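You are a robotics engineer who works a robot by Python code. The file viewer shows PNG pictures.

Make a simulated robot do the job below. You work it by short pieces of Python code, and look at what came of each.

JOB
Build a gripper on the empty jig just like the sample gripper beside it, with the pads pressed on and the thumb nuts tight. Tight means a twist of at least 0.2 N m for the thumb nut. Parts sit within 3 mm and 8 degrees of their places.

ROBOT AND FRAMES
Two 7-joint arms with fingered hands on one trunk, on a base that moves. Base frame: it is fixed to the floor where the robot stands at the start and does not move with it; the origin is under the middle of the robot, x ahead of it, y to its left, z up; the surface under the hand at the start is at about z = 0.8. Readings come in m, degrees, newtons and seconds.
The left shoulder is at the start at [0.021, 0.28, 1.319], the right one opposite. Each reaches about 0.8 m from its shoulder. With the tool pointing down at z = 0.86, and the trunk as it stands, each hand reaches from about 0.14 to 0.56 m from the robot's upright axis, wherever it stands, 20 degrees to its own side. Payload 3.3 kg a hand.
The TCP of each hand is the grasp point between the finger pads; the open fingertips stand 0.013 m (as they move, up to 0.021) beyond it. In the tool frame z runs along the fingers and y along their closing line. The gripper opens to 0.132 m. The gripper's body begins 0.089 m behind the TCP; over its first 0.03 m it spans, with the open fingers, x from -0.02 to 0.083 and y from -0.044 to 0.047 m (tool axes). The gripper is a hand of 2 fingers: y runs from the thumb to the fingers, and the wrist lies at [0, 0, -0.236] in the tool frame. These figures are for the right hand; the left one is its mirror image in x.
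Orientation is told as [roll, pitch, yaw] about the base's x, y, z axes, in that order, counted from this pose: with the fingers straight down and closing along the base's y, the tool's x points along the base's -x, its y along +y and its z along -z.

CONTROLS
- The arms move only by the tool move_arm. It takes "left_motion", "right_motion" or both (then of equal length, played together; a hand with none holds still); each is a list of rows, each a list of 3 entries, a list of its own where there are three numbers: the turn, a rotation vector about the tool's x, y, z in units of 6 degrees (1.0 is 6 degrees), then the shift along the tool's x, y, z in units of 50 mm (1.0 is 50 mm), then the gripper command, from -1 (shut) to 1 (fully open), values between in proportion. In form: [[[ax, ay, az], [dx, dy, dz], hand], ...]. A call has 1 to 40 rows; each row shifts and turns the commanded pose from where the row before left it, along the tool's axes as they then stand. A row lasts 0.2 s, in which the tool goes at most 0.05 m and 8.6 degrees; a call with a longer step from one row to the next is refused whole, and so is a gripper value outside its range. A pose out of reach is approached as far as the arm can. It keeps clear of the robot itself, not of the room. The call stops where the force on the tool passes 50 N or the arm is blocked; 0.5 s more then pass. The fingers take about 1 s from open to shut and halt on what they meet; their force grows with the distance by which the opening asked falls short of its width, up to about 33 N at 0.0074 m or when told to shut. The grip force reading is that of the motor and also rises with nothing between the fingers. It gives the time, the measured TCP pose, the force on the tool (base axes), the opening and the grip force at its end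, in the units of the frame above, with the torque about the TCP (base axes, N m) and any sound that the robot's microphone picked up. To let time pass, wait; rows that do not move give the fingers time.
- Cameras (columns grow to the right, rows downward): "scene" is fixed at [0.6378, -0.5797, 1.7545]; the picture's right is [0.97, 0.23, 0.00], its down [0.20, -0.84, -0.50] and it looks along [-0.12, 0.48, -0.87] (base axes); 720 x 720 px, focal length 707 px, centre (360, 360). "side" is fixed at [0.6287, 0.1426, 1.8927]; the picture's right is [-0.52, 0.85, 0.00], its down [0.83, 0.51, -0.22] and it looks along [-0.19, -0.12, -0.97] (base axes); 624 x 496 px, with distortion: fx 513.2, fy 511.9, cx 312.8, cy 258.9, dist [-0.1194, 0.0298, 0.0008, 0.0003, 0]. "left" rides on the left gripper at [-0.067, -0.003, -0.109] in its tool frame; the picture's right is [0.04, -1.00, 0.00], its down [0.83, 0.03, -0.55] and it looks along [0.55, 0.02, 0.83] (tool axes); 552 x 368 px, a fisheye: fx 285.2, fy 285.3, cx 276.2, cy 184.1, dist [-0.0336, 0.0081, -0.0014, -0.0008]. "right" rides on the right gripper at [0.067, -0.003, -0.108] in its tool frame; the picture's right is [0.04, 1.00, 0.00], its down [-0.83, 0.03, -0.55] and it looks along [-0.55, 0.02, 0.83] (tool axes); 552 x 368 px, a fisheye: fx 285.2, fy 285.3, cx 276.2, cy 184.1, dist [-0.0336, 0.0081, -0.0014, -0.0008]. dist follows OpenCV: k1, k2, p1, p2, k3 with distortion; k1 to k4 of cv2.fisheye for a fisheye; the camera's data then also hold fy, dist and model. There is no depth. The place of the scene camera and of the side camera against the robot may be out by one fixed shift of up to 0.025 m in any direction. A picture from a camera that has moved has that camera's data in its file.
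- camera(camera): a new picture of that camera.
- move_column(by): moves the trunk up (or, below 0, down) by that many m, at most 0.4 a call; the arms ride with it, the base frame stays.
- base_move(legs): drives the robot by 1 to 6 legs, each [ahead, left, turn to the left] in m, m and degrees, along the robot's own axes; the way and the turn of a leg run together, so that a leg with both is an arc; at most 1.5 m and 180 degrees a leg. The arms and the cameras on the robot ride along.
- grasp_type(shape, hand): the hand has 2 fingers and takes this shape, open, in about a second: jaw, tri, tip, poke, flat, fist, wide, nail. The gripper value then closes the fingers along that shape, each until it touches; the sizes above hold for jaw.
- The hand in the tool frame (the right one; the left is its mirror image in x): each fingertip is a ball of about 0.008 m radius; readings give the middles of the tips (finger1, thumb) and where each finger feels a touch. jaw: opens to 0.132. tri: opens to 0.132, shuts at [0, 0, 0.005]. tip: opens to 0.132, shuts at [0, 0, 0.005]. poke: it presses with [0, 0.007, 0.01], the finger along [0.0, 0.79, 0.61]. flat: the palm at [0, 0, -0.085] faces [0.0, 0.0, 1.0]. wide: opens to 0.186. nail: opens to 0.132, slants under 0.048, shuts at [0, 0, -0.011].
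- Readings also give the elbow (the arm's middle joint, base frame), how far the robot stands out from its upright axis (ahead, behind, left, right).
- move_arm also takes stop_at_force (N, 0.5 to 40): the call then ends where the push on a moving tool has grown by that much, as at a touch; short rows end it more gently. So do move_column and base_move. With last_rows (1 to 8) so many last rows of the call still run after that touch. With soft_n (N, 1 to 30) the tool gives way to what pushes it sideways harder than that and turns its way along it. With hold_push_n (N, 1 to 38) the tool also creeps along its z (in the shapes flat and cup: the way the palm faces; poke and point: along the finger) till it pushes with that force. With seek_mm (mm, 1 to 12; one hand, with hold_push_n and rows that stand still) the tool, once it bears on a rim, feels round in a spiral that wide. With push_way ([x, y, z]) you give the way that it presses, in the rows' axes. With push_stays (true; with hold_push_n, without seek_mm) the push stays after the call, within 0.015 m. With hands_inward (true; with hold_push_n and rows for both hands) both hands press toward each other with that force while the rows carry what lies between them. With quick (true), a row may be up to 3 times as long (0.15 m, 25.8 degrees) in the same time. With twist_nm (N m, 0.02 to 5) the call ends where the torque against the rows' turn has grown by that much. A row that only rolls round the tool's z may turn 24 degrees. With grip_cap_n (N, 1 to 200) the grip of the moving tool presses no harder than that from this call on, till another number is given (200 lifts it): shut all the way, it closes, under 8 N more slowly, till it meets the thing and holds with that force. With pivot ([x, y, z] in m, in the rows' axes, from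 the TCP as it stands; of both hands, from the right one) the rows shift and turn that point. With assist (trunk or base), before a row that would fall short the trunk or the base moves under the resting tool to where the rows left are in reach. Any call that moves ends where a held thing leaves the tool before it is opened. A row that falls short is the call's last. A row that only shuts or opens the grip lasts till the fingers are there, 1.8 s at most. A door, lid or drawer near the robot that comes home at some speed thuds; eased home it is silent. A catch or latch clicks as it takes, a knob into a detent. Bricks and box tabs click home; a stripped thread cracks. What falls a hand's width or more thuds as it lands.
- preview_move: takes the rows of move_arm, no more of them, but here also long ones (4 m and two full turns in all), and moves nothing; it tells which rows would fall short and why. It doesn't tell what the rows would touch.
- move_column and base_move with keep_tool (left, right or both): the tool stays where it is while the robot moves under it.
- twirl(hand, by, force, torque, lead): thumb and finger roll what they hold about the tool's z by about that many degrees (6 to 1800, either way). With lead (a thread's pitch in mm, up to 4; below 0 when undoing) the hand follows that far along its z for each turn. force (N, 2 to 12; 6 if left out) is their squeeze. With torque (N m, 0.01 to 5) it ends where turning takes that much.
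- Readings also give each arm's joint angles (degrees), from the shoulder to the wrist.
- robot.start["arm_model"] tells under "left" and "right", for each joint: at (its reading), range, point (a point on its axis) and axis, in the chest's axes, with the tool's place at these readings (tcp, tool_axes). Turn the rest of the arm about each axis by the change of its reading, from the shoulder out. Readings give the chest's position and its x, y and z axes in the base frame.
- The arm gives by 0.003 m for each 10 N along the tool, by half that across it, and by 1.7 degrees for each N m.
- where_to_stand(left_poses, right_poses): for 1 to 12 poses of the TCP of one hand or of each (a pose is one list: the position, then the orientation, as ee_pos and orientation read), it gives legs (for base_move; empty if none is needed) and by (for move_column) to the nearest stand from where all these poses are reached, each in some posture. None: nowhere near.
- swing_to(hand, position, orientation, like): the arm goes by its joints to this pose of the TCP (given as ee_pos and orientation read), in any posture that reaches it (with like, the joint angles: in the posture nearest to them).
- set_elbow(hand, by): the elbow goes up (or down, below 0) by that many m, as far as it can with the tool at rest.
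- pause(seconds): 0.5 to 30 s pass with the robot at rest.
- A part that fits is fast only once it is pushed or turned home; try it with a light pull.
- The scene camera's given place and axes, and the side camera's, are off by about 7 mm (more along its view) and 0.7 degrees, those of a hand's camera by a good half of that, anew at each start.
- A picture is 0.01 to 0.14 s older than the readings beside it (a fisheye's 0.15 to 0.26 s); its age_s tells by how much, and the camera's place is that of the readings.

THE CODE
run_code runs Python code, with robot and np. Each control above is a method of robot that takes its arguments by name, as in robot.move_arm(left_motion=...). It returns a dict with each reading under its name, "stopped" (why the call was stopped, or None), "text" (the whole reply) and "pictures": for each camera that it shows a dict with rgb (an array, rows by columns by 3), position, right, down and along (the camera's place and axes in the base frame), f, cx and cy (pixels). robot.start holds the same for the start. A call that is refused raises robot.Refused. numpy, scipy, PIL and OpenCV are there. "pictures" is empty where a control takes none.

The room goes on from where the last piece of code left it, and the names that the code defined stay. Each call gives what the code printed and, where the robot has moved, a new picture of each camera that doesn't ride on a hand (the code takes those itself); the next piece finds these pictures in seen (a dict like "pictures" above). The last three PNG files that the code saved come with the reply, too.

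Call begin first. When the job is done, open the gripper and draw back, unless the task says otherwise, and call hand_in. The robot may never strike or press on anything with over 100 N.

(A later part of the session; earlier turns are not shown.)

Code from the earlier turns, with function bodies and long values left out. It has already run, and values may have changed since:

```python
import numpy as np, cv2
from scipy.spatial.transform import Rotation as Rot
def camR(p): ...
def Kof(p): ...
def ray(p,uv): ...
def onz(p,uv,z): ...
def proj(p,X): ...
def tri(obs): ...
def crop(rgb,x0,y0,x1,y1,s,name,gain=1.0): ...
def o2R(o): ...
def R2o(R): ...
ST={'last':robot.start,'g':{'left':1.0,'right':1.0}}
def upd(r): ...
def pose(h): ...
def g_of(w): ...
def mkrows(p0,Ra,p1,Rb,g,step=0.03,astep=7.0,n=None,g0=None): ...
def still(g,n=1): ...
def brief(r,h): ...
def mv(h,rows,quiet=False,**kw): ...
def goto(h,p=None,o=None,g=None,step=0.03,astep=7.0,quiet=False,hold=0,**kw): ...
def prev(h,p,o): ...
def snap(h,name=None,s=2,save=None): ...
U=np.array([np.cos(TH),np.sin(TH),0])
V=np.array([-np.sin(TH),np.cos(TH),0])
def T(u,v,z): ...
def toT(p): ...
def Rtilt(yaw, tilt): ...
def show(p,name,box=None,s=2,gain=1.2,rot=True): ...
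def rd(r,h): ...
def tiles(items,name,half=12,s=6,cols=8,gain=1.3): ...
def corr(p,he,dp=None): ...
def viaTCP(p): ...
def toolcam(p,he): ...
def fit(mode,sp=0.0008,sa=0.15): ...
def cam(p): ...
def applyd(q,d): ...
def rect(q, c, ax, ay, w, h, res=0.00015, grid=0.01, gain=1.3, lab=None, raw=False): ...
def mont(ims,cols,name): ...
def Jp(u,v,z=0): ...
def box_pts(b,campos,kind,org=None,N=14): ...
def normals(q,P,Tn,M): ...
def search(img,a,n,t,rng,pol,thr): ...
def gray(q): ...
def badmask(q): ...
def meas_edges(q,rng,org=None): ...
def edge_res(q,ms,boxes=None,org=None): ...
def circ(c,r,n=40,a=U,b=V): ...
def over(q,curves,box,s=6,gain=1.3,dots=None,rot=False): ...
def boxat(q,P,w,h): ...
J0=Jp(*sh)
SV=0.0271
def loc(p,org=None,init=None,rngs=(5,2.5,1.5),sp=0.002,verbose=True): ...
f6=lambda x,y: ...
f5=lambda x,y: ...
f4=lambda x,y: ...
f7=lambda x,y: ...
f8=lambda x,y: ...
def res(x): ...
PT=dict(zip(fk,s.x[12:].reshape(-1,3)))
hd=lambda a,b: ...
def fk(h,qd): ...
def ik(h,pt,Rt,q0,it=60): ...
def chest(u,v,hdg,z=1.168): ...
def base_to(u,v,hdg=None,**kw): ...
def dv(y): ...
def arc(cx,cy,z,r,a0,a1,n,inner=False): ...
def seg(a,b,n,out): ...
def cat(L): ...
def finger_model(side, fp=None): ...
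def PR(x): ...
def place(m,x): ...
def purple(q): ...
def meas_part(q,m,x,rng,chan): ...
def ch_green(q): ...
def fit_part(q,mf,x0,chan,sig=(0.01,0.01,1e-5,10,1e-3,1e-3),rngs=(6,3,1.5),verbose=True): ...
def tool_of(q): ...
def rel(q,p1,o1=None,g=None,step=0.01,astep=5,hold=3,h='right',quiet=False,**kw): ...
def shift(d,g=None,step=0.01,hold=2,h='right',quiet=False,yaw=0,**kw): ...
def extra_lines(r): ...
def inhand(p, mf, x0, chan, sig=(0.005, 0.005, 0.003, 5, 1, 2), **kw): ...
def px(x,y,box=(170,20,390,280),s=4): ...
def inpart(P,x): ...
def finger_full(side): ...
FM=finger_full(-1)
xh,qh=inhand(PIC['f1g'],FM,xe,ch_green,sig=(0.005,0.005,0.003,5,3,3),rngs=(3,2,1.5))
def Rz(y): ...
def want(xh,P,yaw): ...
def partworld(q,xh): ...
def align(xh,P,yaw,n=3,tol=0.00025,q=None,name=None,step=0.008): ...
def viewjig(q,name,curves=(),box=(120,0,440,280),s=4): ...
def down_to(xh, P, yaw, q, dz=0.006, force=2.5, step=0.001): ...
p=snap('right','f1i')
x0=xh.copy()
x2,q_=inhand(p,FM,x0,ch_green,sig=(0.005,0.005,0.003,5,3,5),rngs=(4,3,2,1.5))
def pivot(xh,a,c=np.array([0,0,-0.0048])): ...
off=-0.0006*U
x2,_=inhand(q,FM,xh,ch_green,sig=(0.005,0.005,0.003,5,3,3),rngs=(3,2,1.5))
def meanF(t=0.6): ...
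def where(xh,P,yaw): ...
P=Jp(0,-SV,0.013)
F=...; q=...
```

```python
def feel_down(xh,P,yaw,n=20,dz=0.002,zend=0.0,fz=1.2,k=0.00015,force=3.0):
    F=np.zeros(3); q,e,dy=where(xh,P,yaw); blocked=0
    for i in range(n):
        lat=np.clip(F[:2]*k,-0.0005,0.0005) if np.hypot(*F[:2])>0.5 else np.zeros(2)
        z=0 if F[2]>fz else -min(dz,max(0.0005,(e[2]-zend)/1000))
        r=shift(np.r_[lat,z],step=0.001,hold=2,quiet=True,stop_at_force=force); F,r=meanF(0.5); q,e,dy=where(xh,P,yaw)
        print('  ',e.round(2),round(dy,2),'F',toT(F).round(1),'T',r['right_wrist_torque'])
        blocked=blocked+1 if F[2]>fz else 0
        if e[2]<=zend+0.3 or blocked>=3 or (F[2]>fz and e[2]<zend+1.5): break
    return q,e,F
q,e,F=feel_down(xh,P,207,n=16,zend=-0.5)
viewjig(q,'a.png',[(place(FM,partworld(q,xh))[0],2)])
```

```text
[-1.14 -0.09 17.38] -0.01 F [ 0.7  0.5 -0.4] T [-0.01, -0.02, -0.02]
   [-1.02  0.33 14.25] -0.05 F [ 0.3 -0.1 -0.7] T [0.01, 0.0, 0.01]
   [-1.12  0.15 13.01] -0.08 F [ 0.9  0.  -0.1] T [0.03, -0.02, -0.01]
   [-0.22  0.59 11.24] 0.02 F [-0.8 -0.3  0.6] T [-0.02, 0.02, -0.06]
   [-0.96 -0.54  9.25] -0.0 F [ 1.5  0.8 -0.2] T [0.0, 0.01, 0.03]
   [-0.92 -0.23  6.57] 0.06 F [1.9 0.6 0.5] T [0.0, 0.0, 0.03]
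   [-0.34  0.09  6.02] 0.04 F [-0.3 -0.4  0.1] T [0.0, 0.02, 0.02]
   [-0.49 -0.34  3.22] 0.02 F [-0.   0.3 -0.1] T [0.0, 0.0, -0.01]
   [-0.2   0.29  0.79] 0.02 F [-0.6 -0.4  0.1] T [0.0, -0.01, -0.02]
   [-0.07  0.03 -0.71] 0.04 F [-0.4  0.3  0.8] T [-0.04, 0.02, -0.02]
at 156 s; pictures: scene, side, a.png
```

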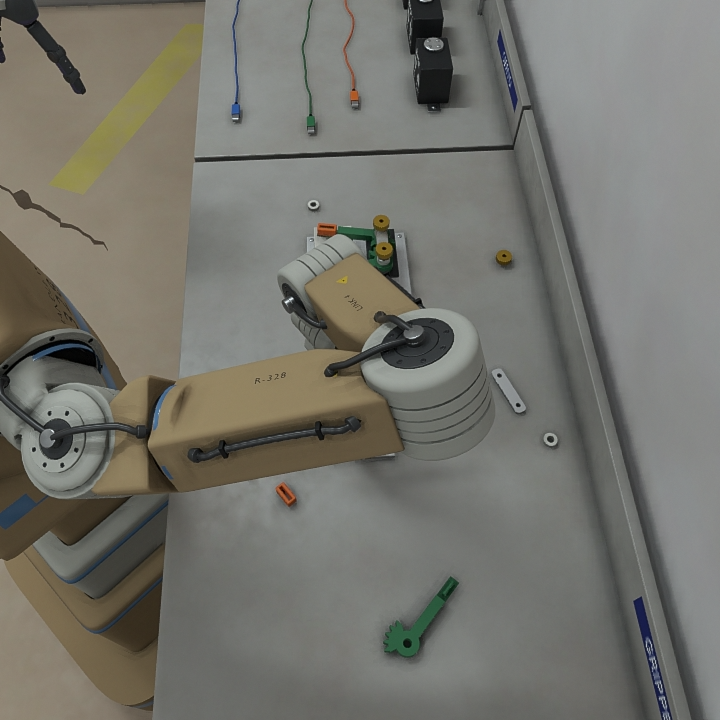

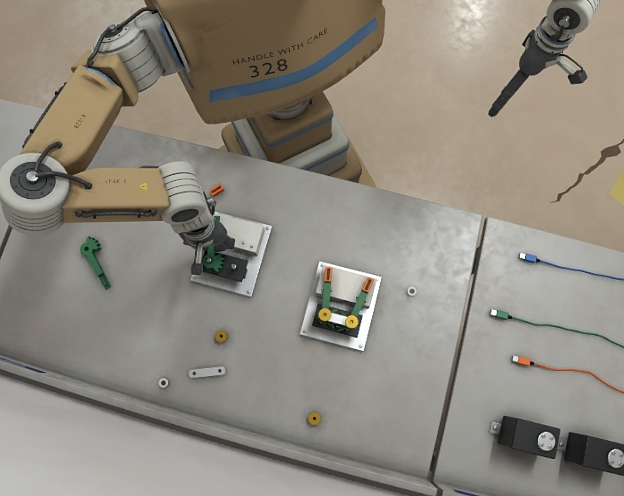

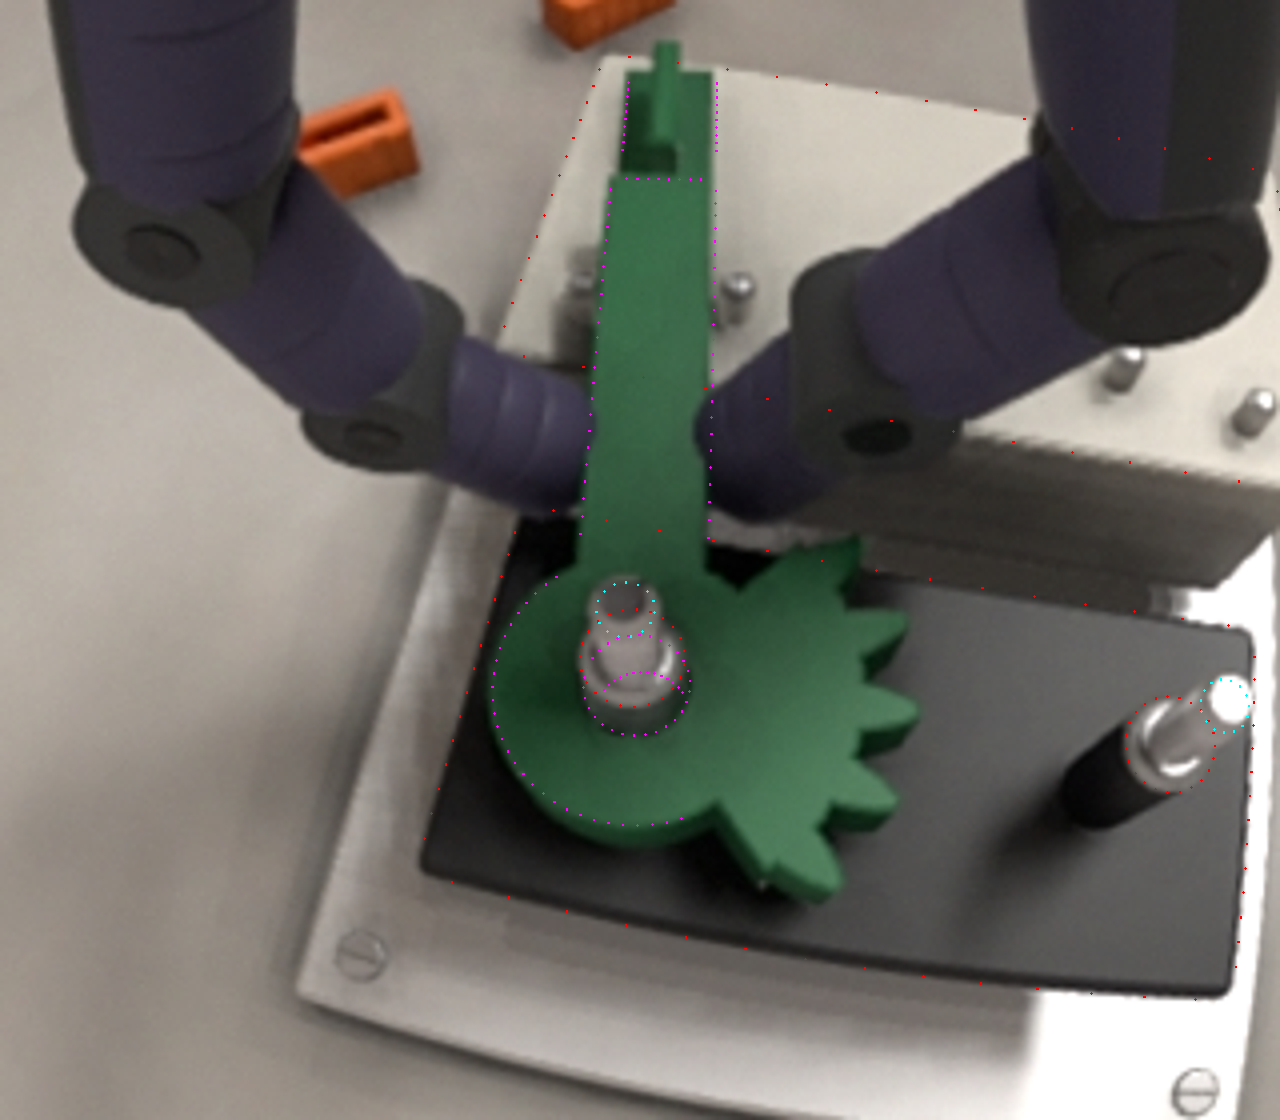

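```python
r=shift([0,0,-0.002],step=0.0005,hold=1,stop_at_force=2.5); F,r=meanF(); q,e,dy=where(xh,P,207); print(e,F)
r=mv('right',still(g_of(0.018),2)+still(g_of(0.028),3)); extra_lines(r)
shift([0,0,0.05],step=0.006,hold=4)
p=snap('right','f1j'); q=loc(p,init=ST['d'],sp=0.004)
w=fit_part(q,FM,np.r_[Jp(0,-SV,0.013),207,0,0],ch_green,sig=(0.005,0.005,0.0005,5,0.01,0.01),rngs=(3,2,1.5)); print(toT(w[:3]-Jp(0,-SV,0.013))*1000,w[3])
viewjig(q,'a.png',[(place(FM,w)[0],2)],box=(130,0,410,240))
```

```text
right t 156.8 pos [0.5077, -0.1736, 0.8596] ori [1.7, 1.1, -152.9] F [1.0, 0.6, 0.7] T [0.0, -0.04, 0.01] open 0.01 gf 18.0 stopped: stopped in row 3 (right hand): the force on the tool changed by as much as was asked; the commanded pose now lies on the row's line, as far along as the tool got
[-0.6048 -0.2021 -0.7705] [-0.01  0.06  1.01]
right t 159.1 pos [0.5076, -0.1737, 0.8593] ori [1.7, 1.1, -152.9] F [0.3, -0.4, -0.7] T [0.01, 0.0, 0.0] open 0.0299 gf 0.1 stopped: None
   | right_mean force: [0.07, 0.26, 0.76]
   | right_fingertips: [[-0.0002, 0.0229, 0.0049], [0.0003, -0.0221, 0.0039]]
right t 161.8 pos [0.5066, -0.1735, 0.9098] ori [1.7, 1.1, -152.9] F [0.5, 0.0, 0.0] T [-0.03, -0.02, 0.0] open 0.0298 gf 0.1 stopped: None
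loc d mm [ 1.38  1.16 -0.51] deg [ 0.04  0.09 -0.12] n 86 inl 84 med 0.13
part [ 534.02 -159.44  858.23] [206.58  -0.    -0.  ] n 70 of 150 med 0.19
[-0.3176  0.0287  0.7329] 206.58317040241718
at 162 s; pictures: scene, side, a.png
```

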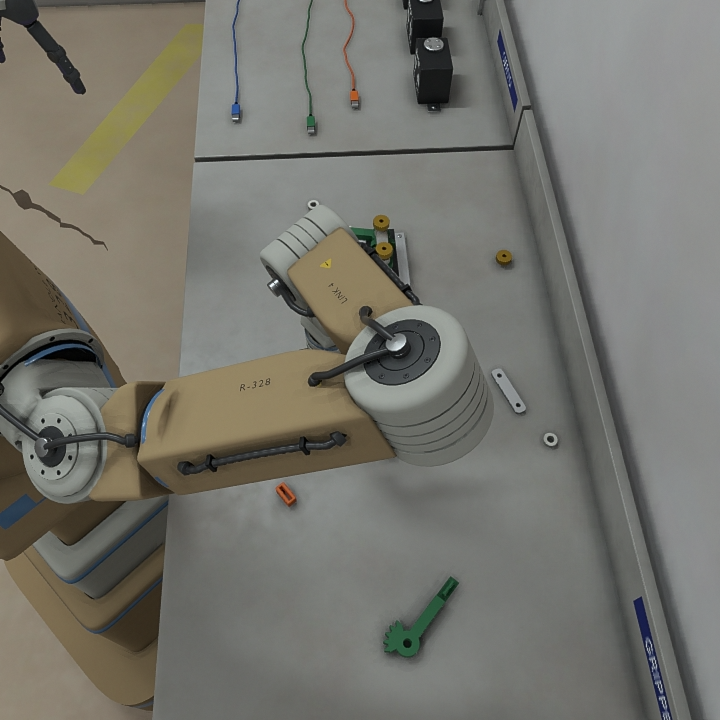

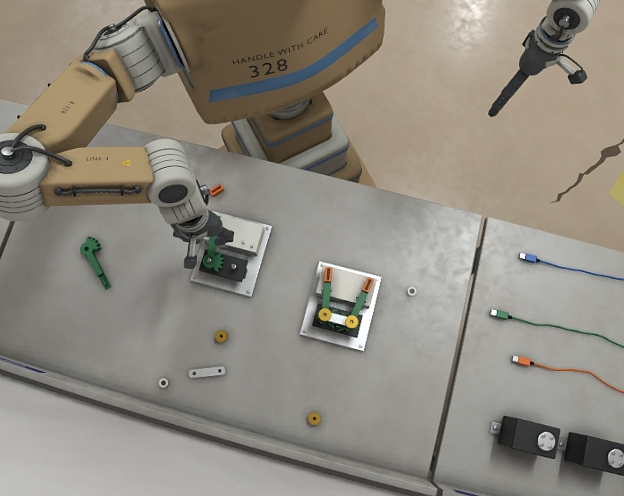

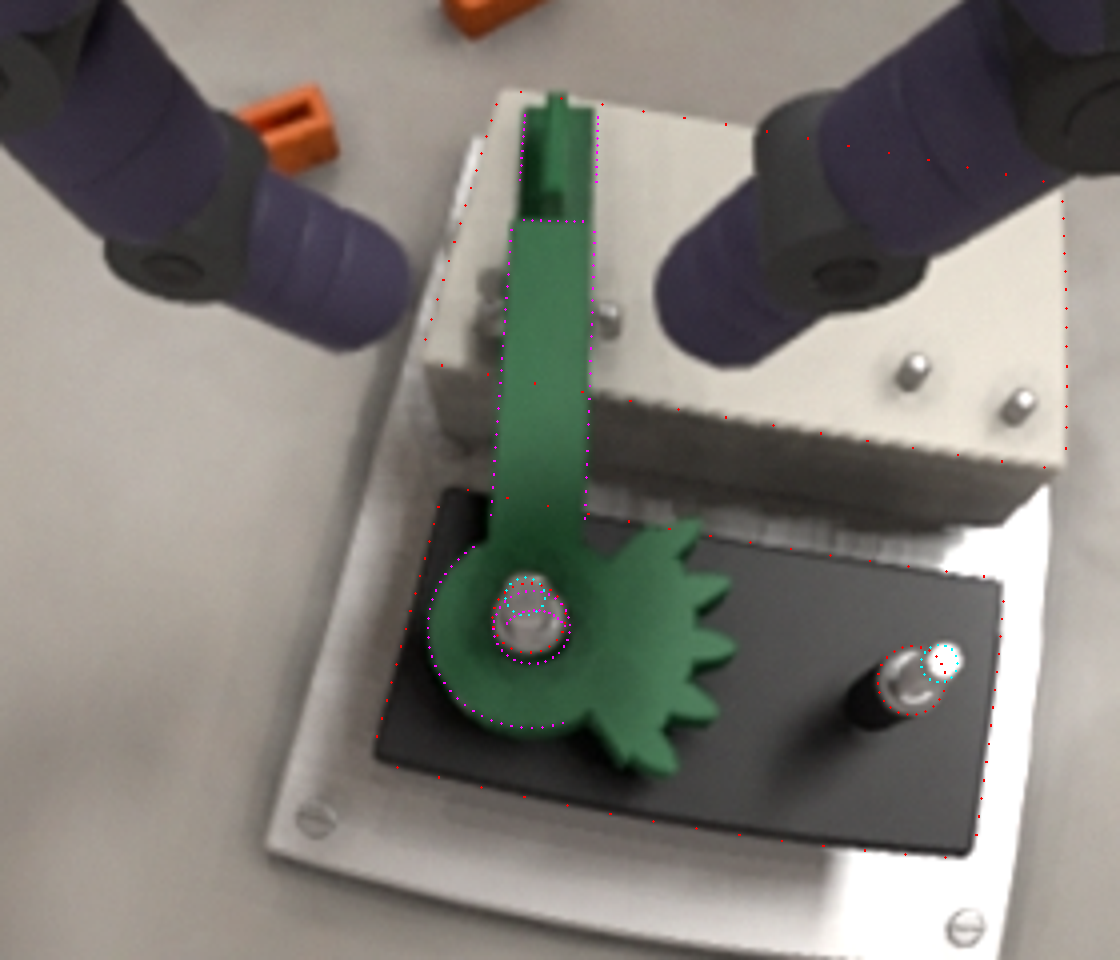

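```python
goto('right',T(0.47,-0.36,0.94),[0,0,150],quiet=True)
r=goto('right',T(0.52,-0.45,0.92),[0,0,64]); print(r['right_joint angles'])
g=PT['f2hub']+0.029*dv(64); g[2]=0.85
t=prev('right',g,[0,0,64]); print(t); print(prev('right',g-[0,0,0.037],[0,0,64]))
```

```text
right t 166.7 pos [0.6172, -0.2622, 0.9247] ori [0.1, 0.6, 80.6] F [-0.2, 0.1, 0.3] T [-0.01, -0.01, -0.03] open 0.0298 gf 0.0 stopped: None
[151.1, 73.5, -144.1, 126.1, -85.1, 13.8, 24.2]
right hand would fall short: row 1, 2, 3, 4 (row 1: joint 3, 5 at its end (1 is at the shoulder); short by 0.04 m and 4.0 degrees; another posture of the arm reaches the last pose; with assist the robot looks for a place from which the rows are in reach)
right fingertips at the last pose, as now bent (base frame): [[0.647, -0.389, 0.843], [0.687, -0.408, 0.844]]
right hand would fall short: row 1, 2, 3, 4, 5 (row 1: joint 3, 5 at its end (1 is at the shoulder); short by 0.034 m and 3.0 degrees; another posture of the arm reaches the last pose; with assist the robot looks for a place from which the rows are in reach)
right fingertips at the last pose, as now bent (base frame): [[0.647, -0.388, 0.806], [0.687, -0.407, 0.807]]
at 167 s; pictures: scene, side
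```

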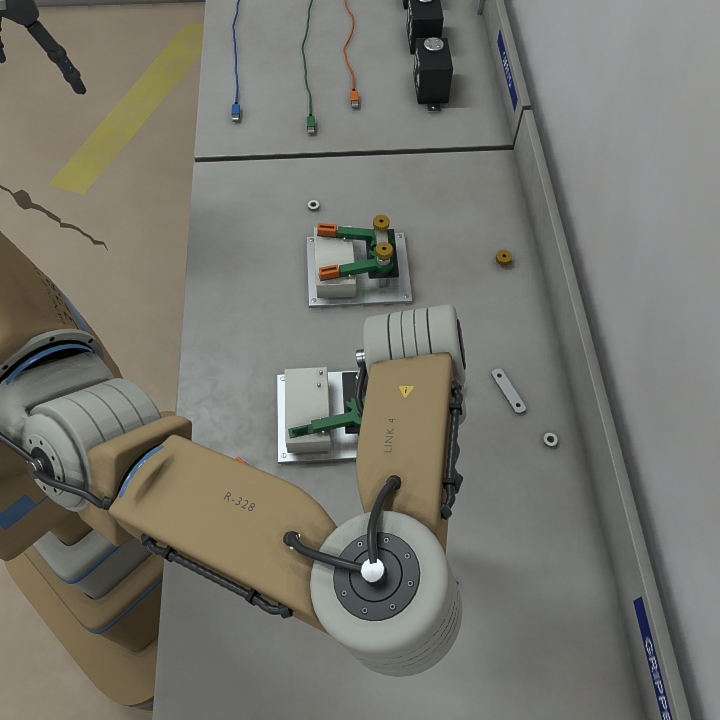

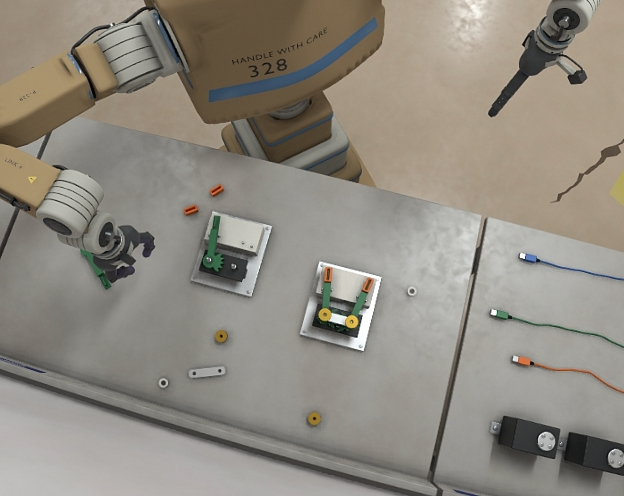

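```python
def go(p,yaw,chk=True,**kw):
    o=[0,0,yaw]
    if chk:
        t=prev('right',p,o)
        if 'every row' not in t: raise RuntimeError(t)
    r=goto('right',p,o,**kw); e=np.linalg.norm(np.array(r['right_ee_pos'])-p); dy=(r['right_orientation'][2]-yaw+180)%360-180
    print('   joints',r['right_joint angles'])
    if r['stopped'] or e>0.006 or abs(dy)>2: raise RuntimeError('short by %.4f, %.1f'%(e,dy))
    return r
go(T(0.52,-0.32,0.95),90)
r=base_to(*toT(np.r_[ST['last']['robot x, y, heading'][:2],0])[:2],32); brief(r,'right')
g=PT['f2hub']+0.029*dv(64); g[2]=0.85
print(prev('right',g-[0,0,0.037],[0,0,64]).split('\n')[0])
go(g,64,g=g_of(0.036),hold=6)
p=snap('right','f2a'); q=cam(p); FM2=finger_full(1)
x0=np.r_[PT['f2hub'][:2],0.813,64,0,0]
xf=fit_part(q,finger_model(1),x0,ch_green,sig=(0.01,0.01,0.002,10,1e-3,1e-3),rngs=(10,6,3,1.5))
over(q,[place(FM2,xf)[0]],(170,0,390,260),4,rot=True).save('a.png')
```

```text
right t 168.0 pos [0.5891, -0.1527, 0.9517] ori [-0.2, -0.2, 89.9] F [0.4, -0.6, -0.7] T [0.0, 0.03, 0.0] open 0.0298 gf 0.1 stopped: None
   joints [137.5, 50.2, -133.8, 116.1, -72.2, 21.4, 27.7]
base [ 0.0113 -0.2825] 31.9 stopped None
right t 169.8 pos [0.5862, -0.3896, 0.9512] ori [-0.3, -0.3, 63.5] F [0.3, -0.6, 0.3] T [0.03, 0.02, 0.01] open 0.0298 gf 0.0 stopped: None
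every row is in reach
right t 172.1 pos [0.6688, -0.3995, 0.8503] ori [0.2, 0.1, 64.1] F [-0.3, -0.3, 0.1] T [0.01, 0.02, 0.03] open 0.0381 gf 0.1 stopped: None
   joints [113.6, 48.5, -130.8, 88.8, -66.0, 14.7, 6.5]
part [ 654.4  -424.78  812.24] [64.1 -0.  -0. ] n 104 of 116 med 0.14
at 172 s; pictures: scene, side, a.png
```

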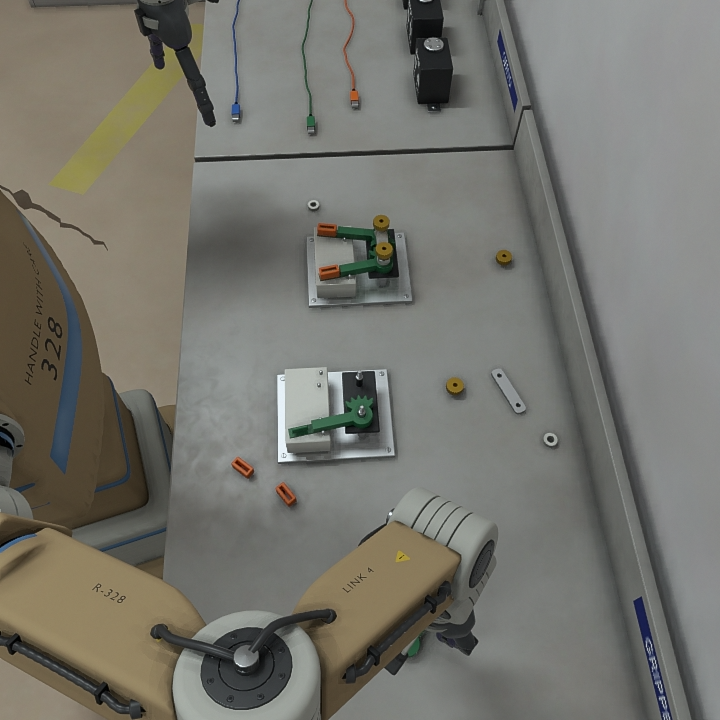

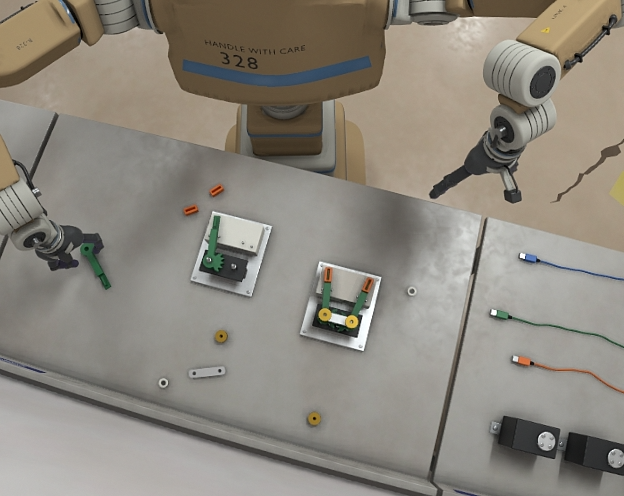

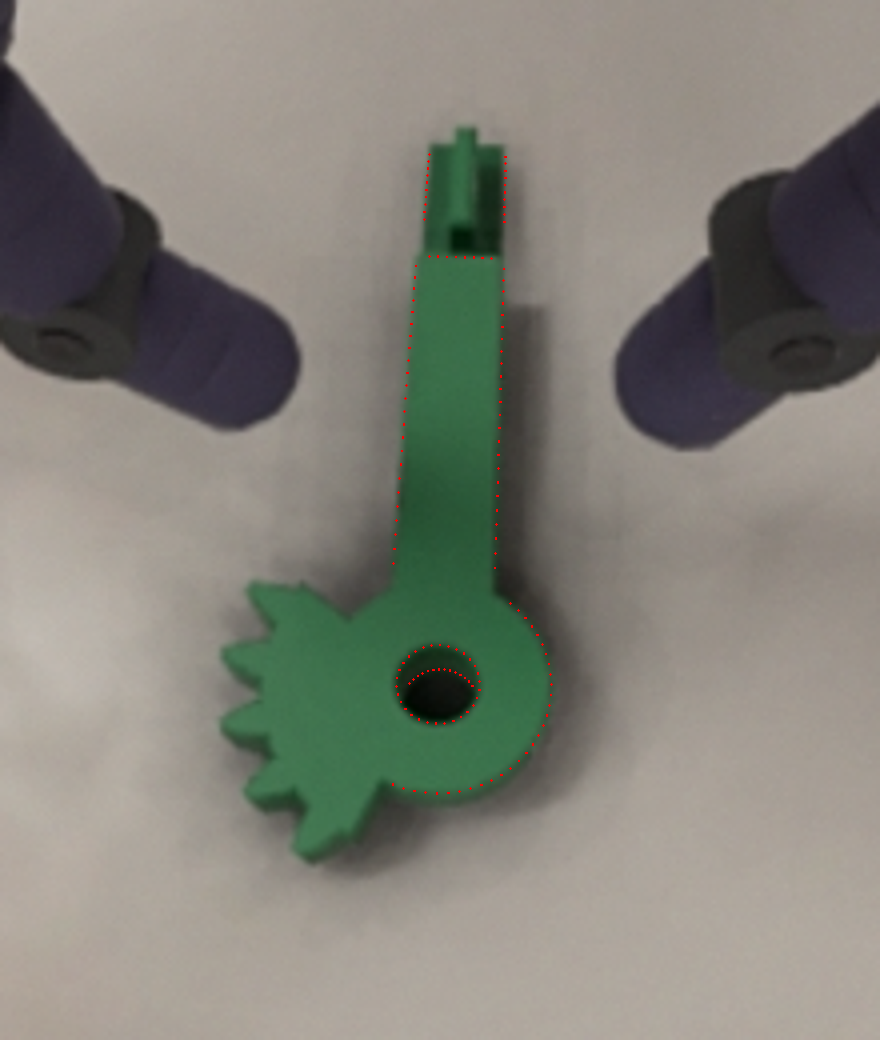

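```python
g=xf[:3]+0.029*dv(xf[3]); g[2]=0.822
rel(q,g,[0,0,xf[3]],step=0.006)
q=cam(snap('right')); xf=fit_part(q,finger_model(1),xf,ch_green,sig=(0.01,0.01,0.002,10,1e-3,1e-3))
p0,R=tool_of(q); g=xf[:3]+0.029*dv(xf[3]); print('off',(g-p0)*1000); assert np.linalg.norm((g-p0)[:2])<0.003
g[2]=0.8185; rel(q,g,None,hold=1,quiet=True)
r=shift([0,0,-0.008],step=0.001,hold=0,stop_at_force=2.0); extra_lines(r); meanF()
xe,qe=inhand(snap('right','f2e'),FM2,[-0.029,0,-0.001,0,0,0],ch_green,sig=(0.005,0.005,0.003,5,3,3))
assert abs(xe[1])<0.002
shift([0,0,0.001],hold=1,quiet=True)
r=mv('right',still(g_of(0.022),2),quiet=True); r=mv('right',still(-1,3),grip_cap_n=22); extra_lines(r)
r=shift([0,0,0.03],step=0.006,hold=3)
xh,qh=inhand(snap('right','f2g'),FM2,xe,ch_green,sig=(0.005,0.005,0.003,5,3,3),rngs=(4,3,2,1.5))
mont([over(qe,[place(FM2,xe)[0]],(210,20,370,280),4,rot=True),over(qh,[place(FM2,xh)[0]],(210,20,370,280),4,rot=True)],2,'a.png')
```

```text
right t 173.8 pos [0.6674, -0.3965, 0.8205] ori [0.2, 0.1, 64.1] F [-1.2, 0.9, -0.8] T [0.01, 0.0, -0.01] open 0.0381 gf 0.0 stopped: None
part [ 655.94 -424.58  811.41] [64.15 -0.   -0.  ] n 105 of 116 med 0.14
off [ 1.6071 -1.6706 -9.3996]
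right t 176.2 pos [0.6672, -0.4006, 0.8139] ori [0.2, 0.1, 64.1] F [1.0, 0.0, 0.1] T [-0.01, -0.03, 0.03] open 0.0263 gf 10.5 stopped: stopped in row 7 (right hand): the force on the tool changed by as much as was asked; the commanded pose now lies on the row's line, as far along as the tool got
   | right_fingertips: [[0.0, 0.0121, 0.0006], [0.0005, -0.0172, 0.0018]]
   | right_touch: [[-0.0005, 0.0048, 0.0017], [-0.0003, -0.0092, 0.0023]]
   | stopped in row 7 (right hand): the force on the tool changed by as much as was asked; the commanded pose now lies on the row's line, as far along as the tool got
part [-28.53  -1.11  -1.63] [-0.82  0.17 -0.33] n 128 of 150 med 0.18
right t 180.5 pos [0.6687, -0.3988, 0.8144] ori [0.2, 0.1, 64.1] F [0.9, 0.3, -0.1] T [0.0, 0.0, 0.01] open 0.0095 gf 21.5 stopped: None
   | right_mean force: [-0.1, -0.01, 0.18]
   | right_fingertips: [[-0.0006, 0.0134, 0.0055], [0.0001, -0.0109, 0.0045]]
   | right_touch: [[0.0005, 0.0075, 0.0049], [0.0, -0.0055, 0.0041]]
right t 182.2 pos [0.6679, -0.4004, 0.846] ori [0.2, 0.1, 64.1] F [0.3, 0.6, -0.2] T [0.03, 0.0, 0.02] open 0.0095 gf 21.9 stopped: None
part [-29.05   0.86  -2.81] [-0.11 -1.84 -1.39] n 97 of 150 med 0.3
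at 182 s; pictures: scene, side, a.png
```

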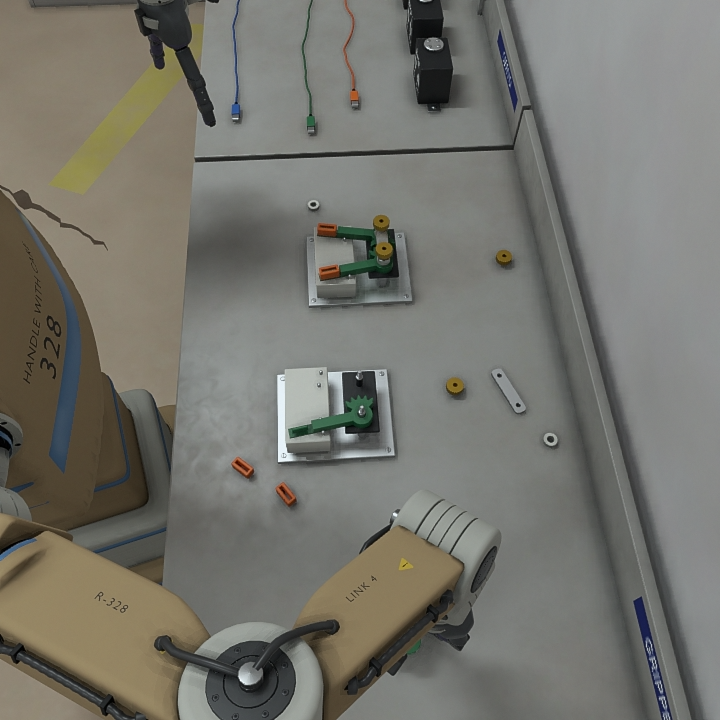

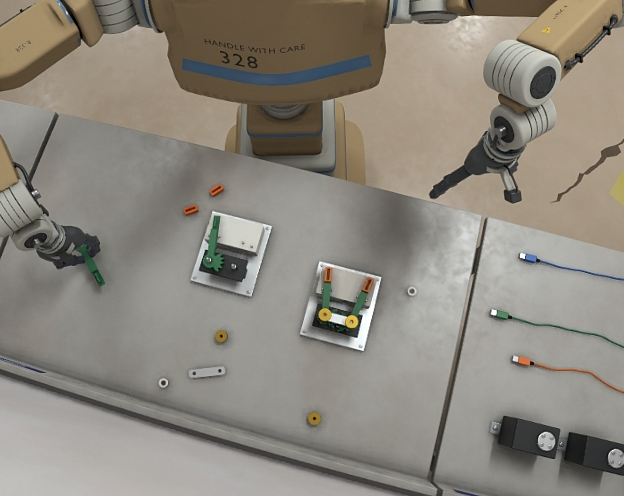

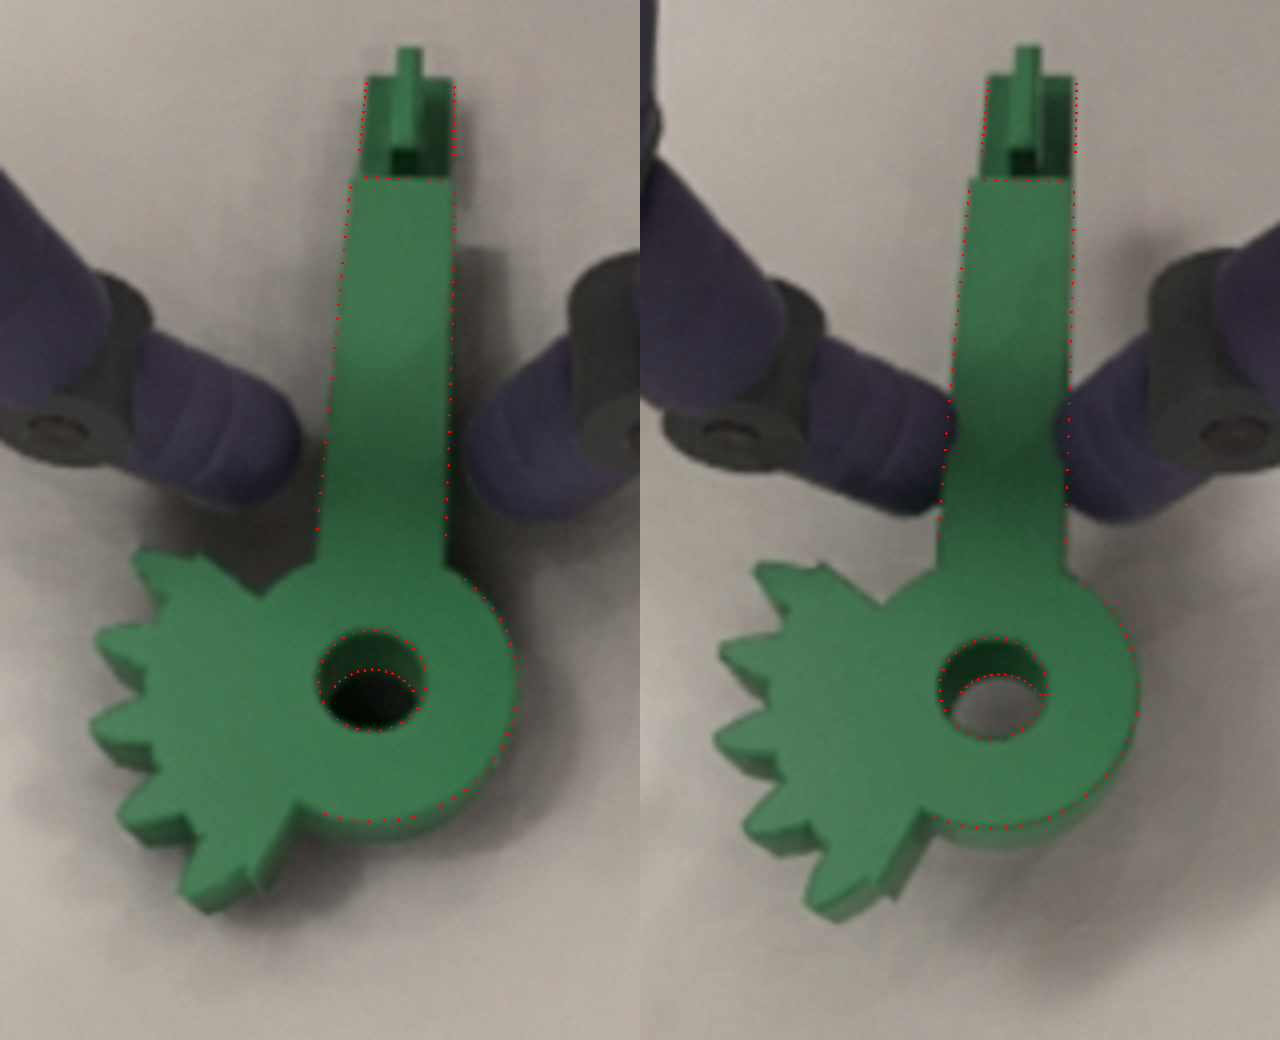

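```python
pj=J0+SV*V+0.029*dv(187); pj[2]=0.93
go(np.r_[pose('right')[0][:2],0.93],64,step=0.02)
go(T(0.48,-0.40,0.93),130,step=0.02,astep=6)
print(prev('right',pj-[0,0,0.07],[0,0,187]).split('\n')[0])
go(pj,187,step=0.02,astep=6,hold=4)
p=snap('right','f2h'); q=loc(p,rngs=(8,4,2.5,1.5),sp=0.004)
x2,_=inhand(p,FM2,xh,ch_green,sig=(0.005,0.005,0.003,5,3,3),rngs=(3,2,1.5))
def align(xh,P,yaw,n=4,tol=0.0004,q=None,name=None,step=0.008,ztol=1.2):
    for i in range(n+1):
        if q is None: q=loc(snap('right',name),init=ST.get('d'),rngs=(5,2.5,1.5),sp=0.004,verbose=False)
        ST['d']=q['d']; w=partworld(q,xh); err=toT(w[:3]-P)*1000; dy=(w[3]-yaw+180)%360-180
        print('   err u,v,z mm',err.round(2),'yaw,roll,pitch',round(dy,2),w[4:].round(2))
        if i==n or (np.hypot(*err[:2])<tol*1000 and abs(err[2])<ztol and abs(dy)<0.5): break
        pt,Rt=want(xh,P,yaw); p0,R=tool_of(q)
        if abs(dy)<0.4 and np.abs(w[4:]).max()<0.5:
            d=P-w[:3]
            if np.linalg.norm(d)<0.0025: d=d*0.55
            pt,Rt=p0+d,R
        r=rel(q,pt,Rt,step=step,hold=4,quiet=True); q=None
        if r['stopped']: break
    return q
off=-0.0005*U
q=align(xh,Jp(0,SV,0.053)+off,187,q=q)
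viewjig(q,'a.png',[(place(FM2,partworld(q,xh))[0],2)])
```

```text
right t 183.7 pos [0.668, -0.3984, 0.9301] ori [-0.3, -0.6, 64.1] F [0.5, 0.6, -0.8] T [0.02, 0.01, 0.02] open 0.0095 gf 22.2 stopped: None
   joints [122.5, 49.3, -125.7, 89.7, -78.0, 19.0, 4.6]
right t 186.8 pos [0.5761, -0.2432, 0.9265] ori [0.3, -0.3, 129.9] F [0.4, -0.4, -1.6] T [0.01, -0.01, -0.01] open 0.0095 gf 21.6 stopped: None
   joints [119.8, 26.0, -120.6, 97.1, -69.4, 22.8, -29.1]
every row is in reach
right t 189.7 pos [0.4903, -0.1119, 0.933] ori [0.2, -0.1, -173.2] F [-0.1, -0.6, -0.1] T [-0.02, 0.02, 0.02] open 0.0095 gf 22.8 stopped: None
   joints [121.0, -1.2, -121.4, 84.5, -60.8, 31.8, -68.7]
loc d mm [ 1.42  0.46 -0.78] deg [ 0.02  0.03 -0.09] n 52 inl 52 med 0.07
part [-29.04   0.67  -3.01] [-0.1  -1.79 -2.01] n 72 of 150 med 0.14
   err u,v,z mm [ 1.16 -2.26 31.84] yaw,roll,pitch -0.3 [-1.65 -1.43]
   err u,v,z mm [-1.03  1.21 -1.3 ] yaw,roll,pitch 0.08 [ 0.13 -0.04]
   err u,v,z mm [-0.14  0.64 -0.42] yaw,roll,pitch 0.08 [0.11 0.05]
   err u,v,z mm [0.66 0.08 0.28] yaw,roll,pitch 0.09 [0.14 0.05]
   err u,v,z mm [ 0.54  0.56 -0.06] yaw,roll,pitch 0.07 [0.14 0.07]
at 195 s; pictures: scene, side, a.png
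```

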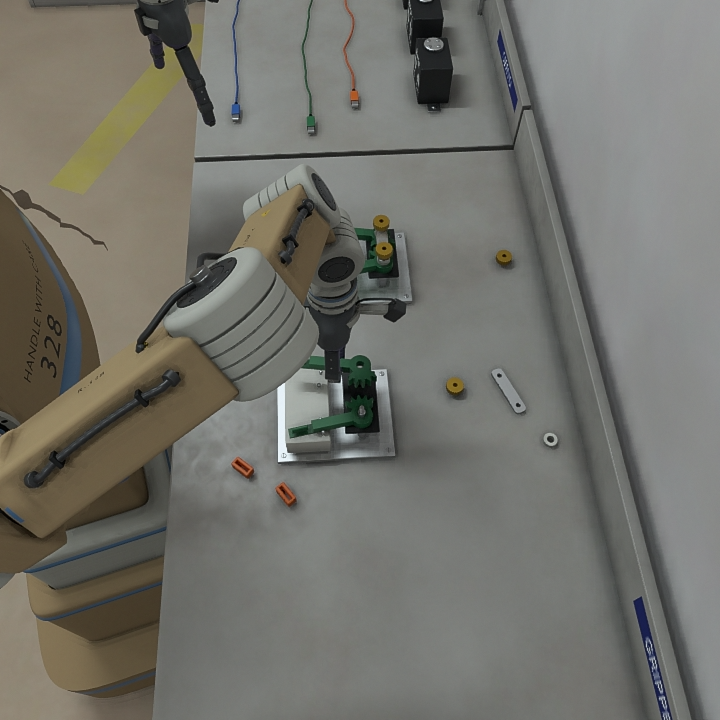

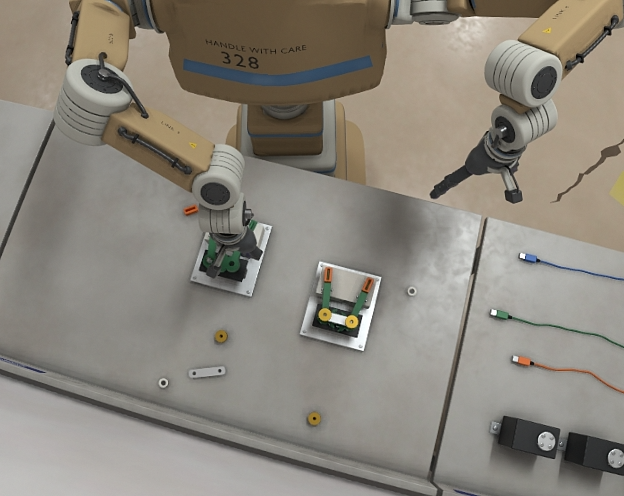

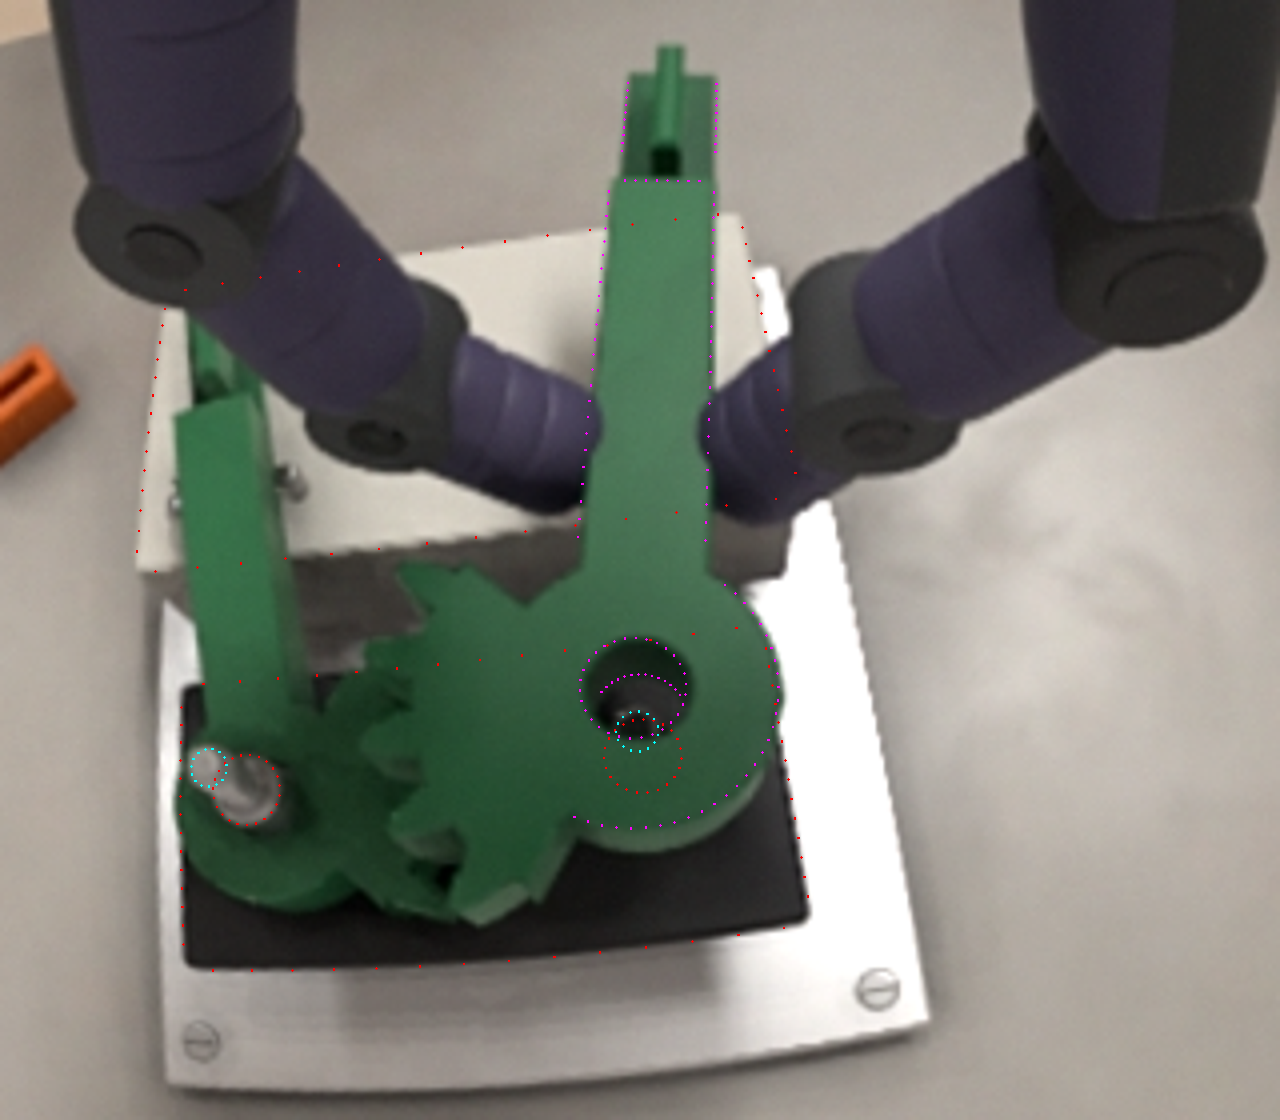

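```python
x2,_=inhand(q,FM2,xh,ch_green,sig=(0.005,0.005,0.0003,5,0.3,0.3),rngs=(3,2,1.5)); xh=x2
r=shift([0,0,-0.016],step=0.002,hold=3,stop_at_force=2.5)
q=align(xh,Jp(0,SV,0.0365)+off,187,n=3)
P=Jp(0,SV,0.013)
q,e,F=feel_down(xh,P,187,n=20,zend=-0.5,dz=0.0017)
viewjig(q,'a.png',[(place(FM2,partworld(q,xh))[0],2)])
```

```text
part [-29.03   0.31  -3.05] [-0.06 -1.11 -1.91] n 71 of 150 med 0.21
right t 197.3 pos [0.4888, -0.1096, 0.8832] ori [2.0, 1.5, -172.7] F [0.5, -0.3, -0.8] T [0.03, 0.0, 0.0] open 0.0088 gf 21.9 stopped: None
   err u,v,z mm [ 0.42  1.1  -0.28] yaw,roll,pitch 0.14 [ 0.82 -0.54]
   err u,v,z mm [ 0.42 -0.3   0.54] yaw,roll,pitch -0.38 [0.08 0.15]
   err u,v,z mm [0.17 0.12 0.18] yaw,roll,pitch -0.35 [0.08 0.14]
   [-0.65  0.83 21.92] -0.35 F [-0.6  0.1  0.1] T [-0.02, -0.02, -0.01]
   [-1.05 -0.08 20.21] -0.33 F [ 0.2 -0.1 -0.1] T [0.0, -0.02, 0.01]
   [-1.35  0.14 18.45] -0.34 F [ 0.4  0.  -0.2] T [0.02, -0.01, 0.01]
   [-0.63 -0.34 17.44] -0.33 F [-0.1  0.1 -0.2] T [-0.02, 0.01, 0.0]
   [-0.8  -0.66 16.14] -0.34 F [-0.2  0.8 -0.3] T [0.05, 0.01, 0.04]
   [-1.05 -0.36 13.65] -0.37 F [0.4 0.2 0.5] T [0.02, 0.01, 0.01]
   [-1.12 -0.25 11.58] -0.36 F [ 0.5 -0.2 -0.2] T [0.0, -0.03, 0.01]
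   [-1.18  0.14 10.41] -0.34 F [ 0.6 -0.3  0.1] T [0.0, -0.01, 0.03]
   [-1.15 -0.61  9.06] -0.29 F [0.9 0.5 0.6] T [0.01, 0.0, 0.01]
   [-1.13  0.02  7.04] -0.34 F [ 1.6 -0.2  0.2] T [0.02, 0.04, -0.02]
   [-1.08 -0.07  4.75] -0.34 F [ 1.1 -0.1  0.1] T [0.02, 0.03, 0.02]
   [-1.04  0.04  2.85] -0.38 F [ 0.6 -0.3  0.2] T [0.02, -0.05, 0.01]
   [-0.52 -0.39  1.58] -0.33 F [-1.3  0.8  0. ] T [0.02, 0.0, -0.01]
   [-1.3  -0.08 -0.41] -0.37 F [ 1.8 -0.1 -0.1] T [-0.01, -0.01, 0.02]
at 221 s; pictures: scene, side, a.png
```

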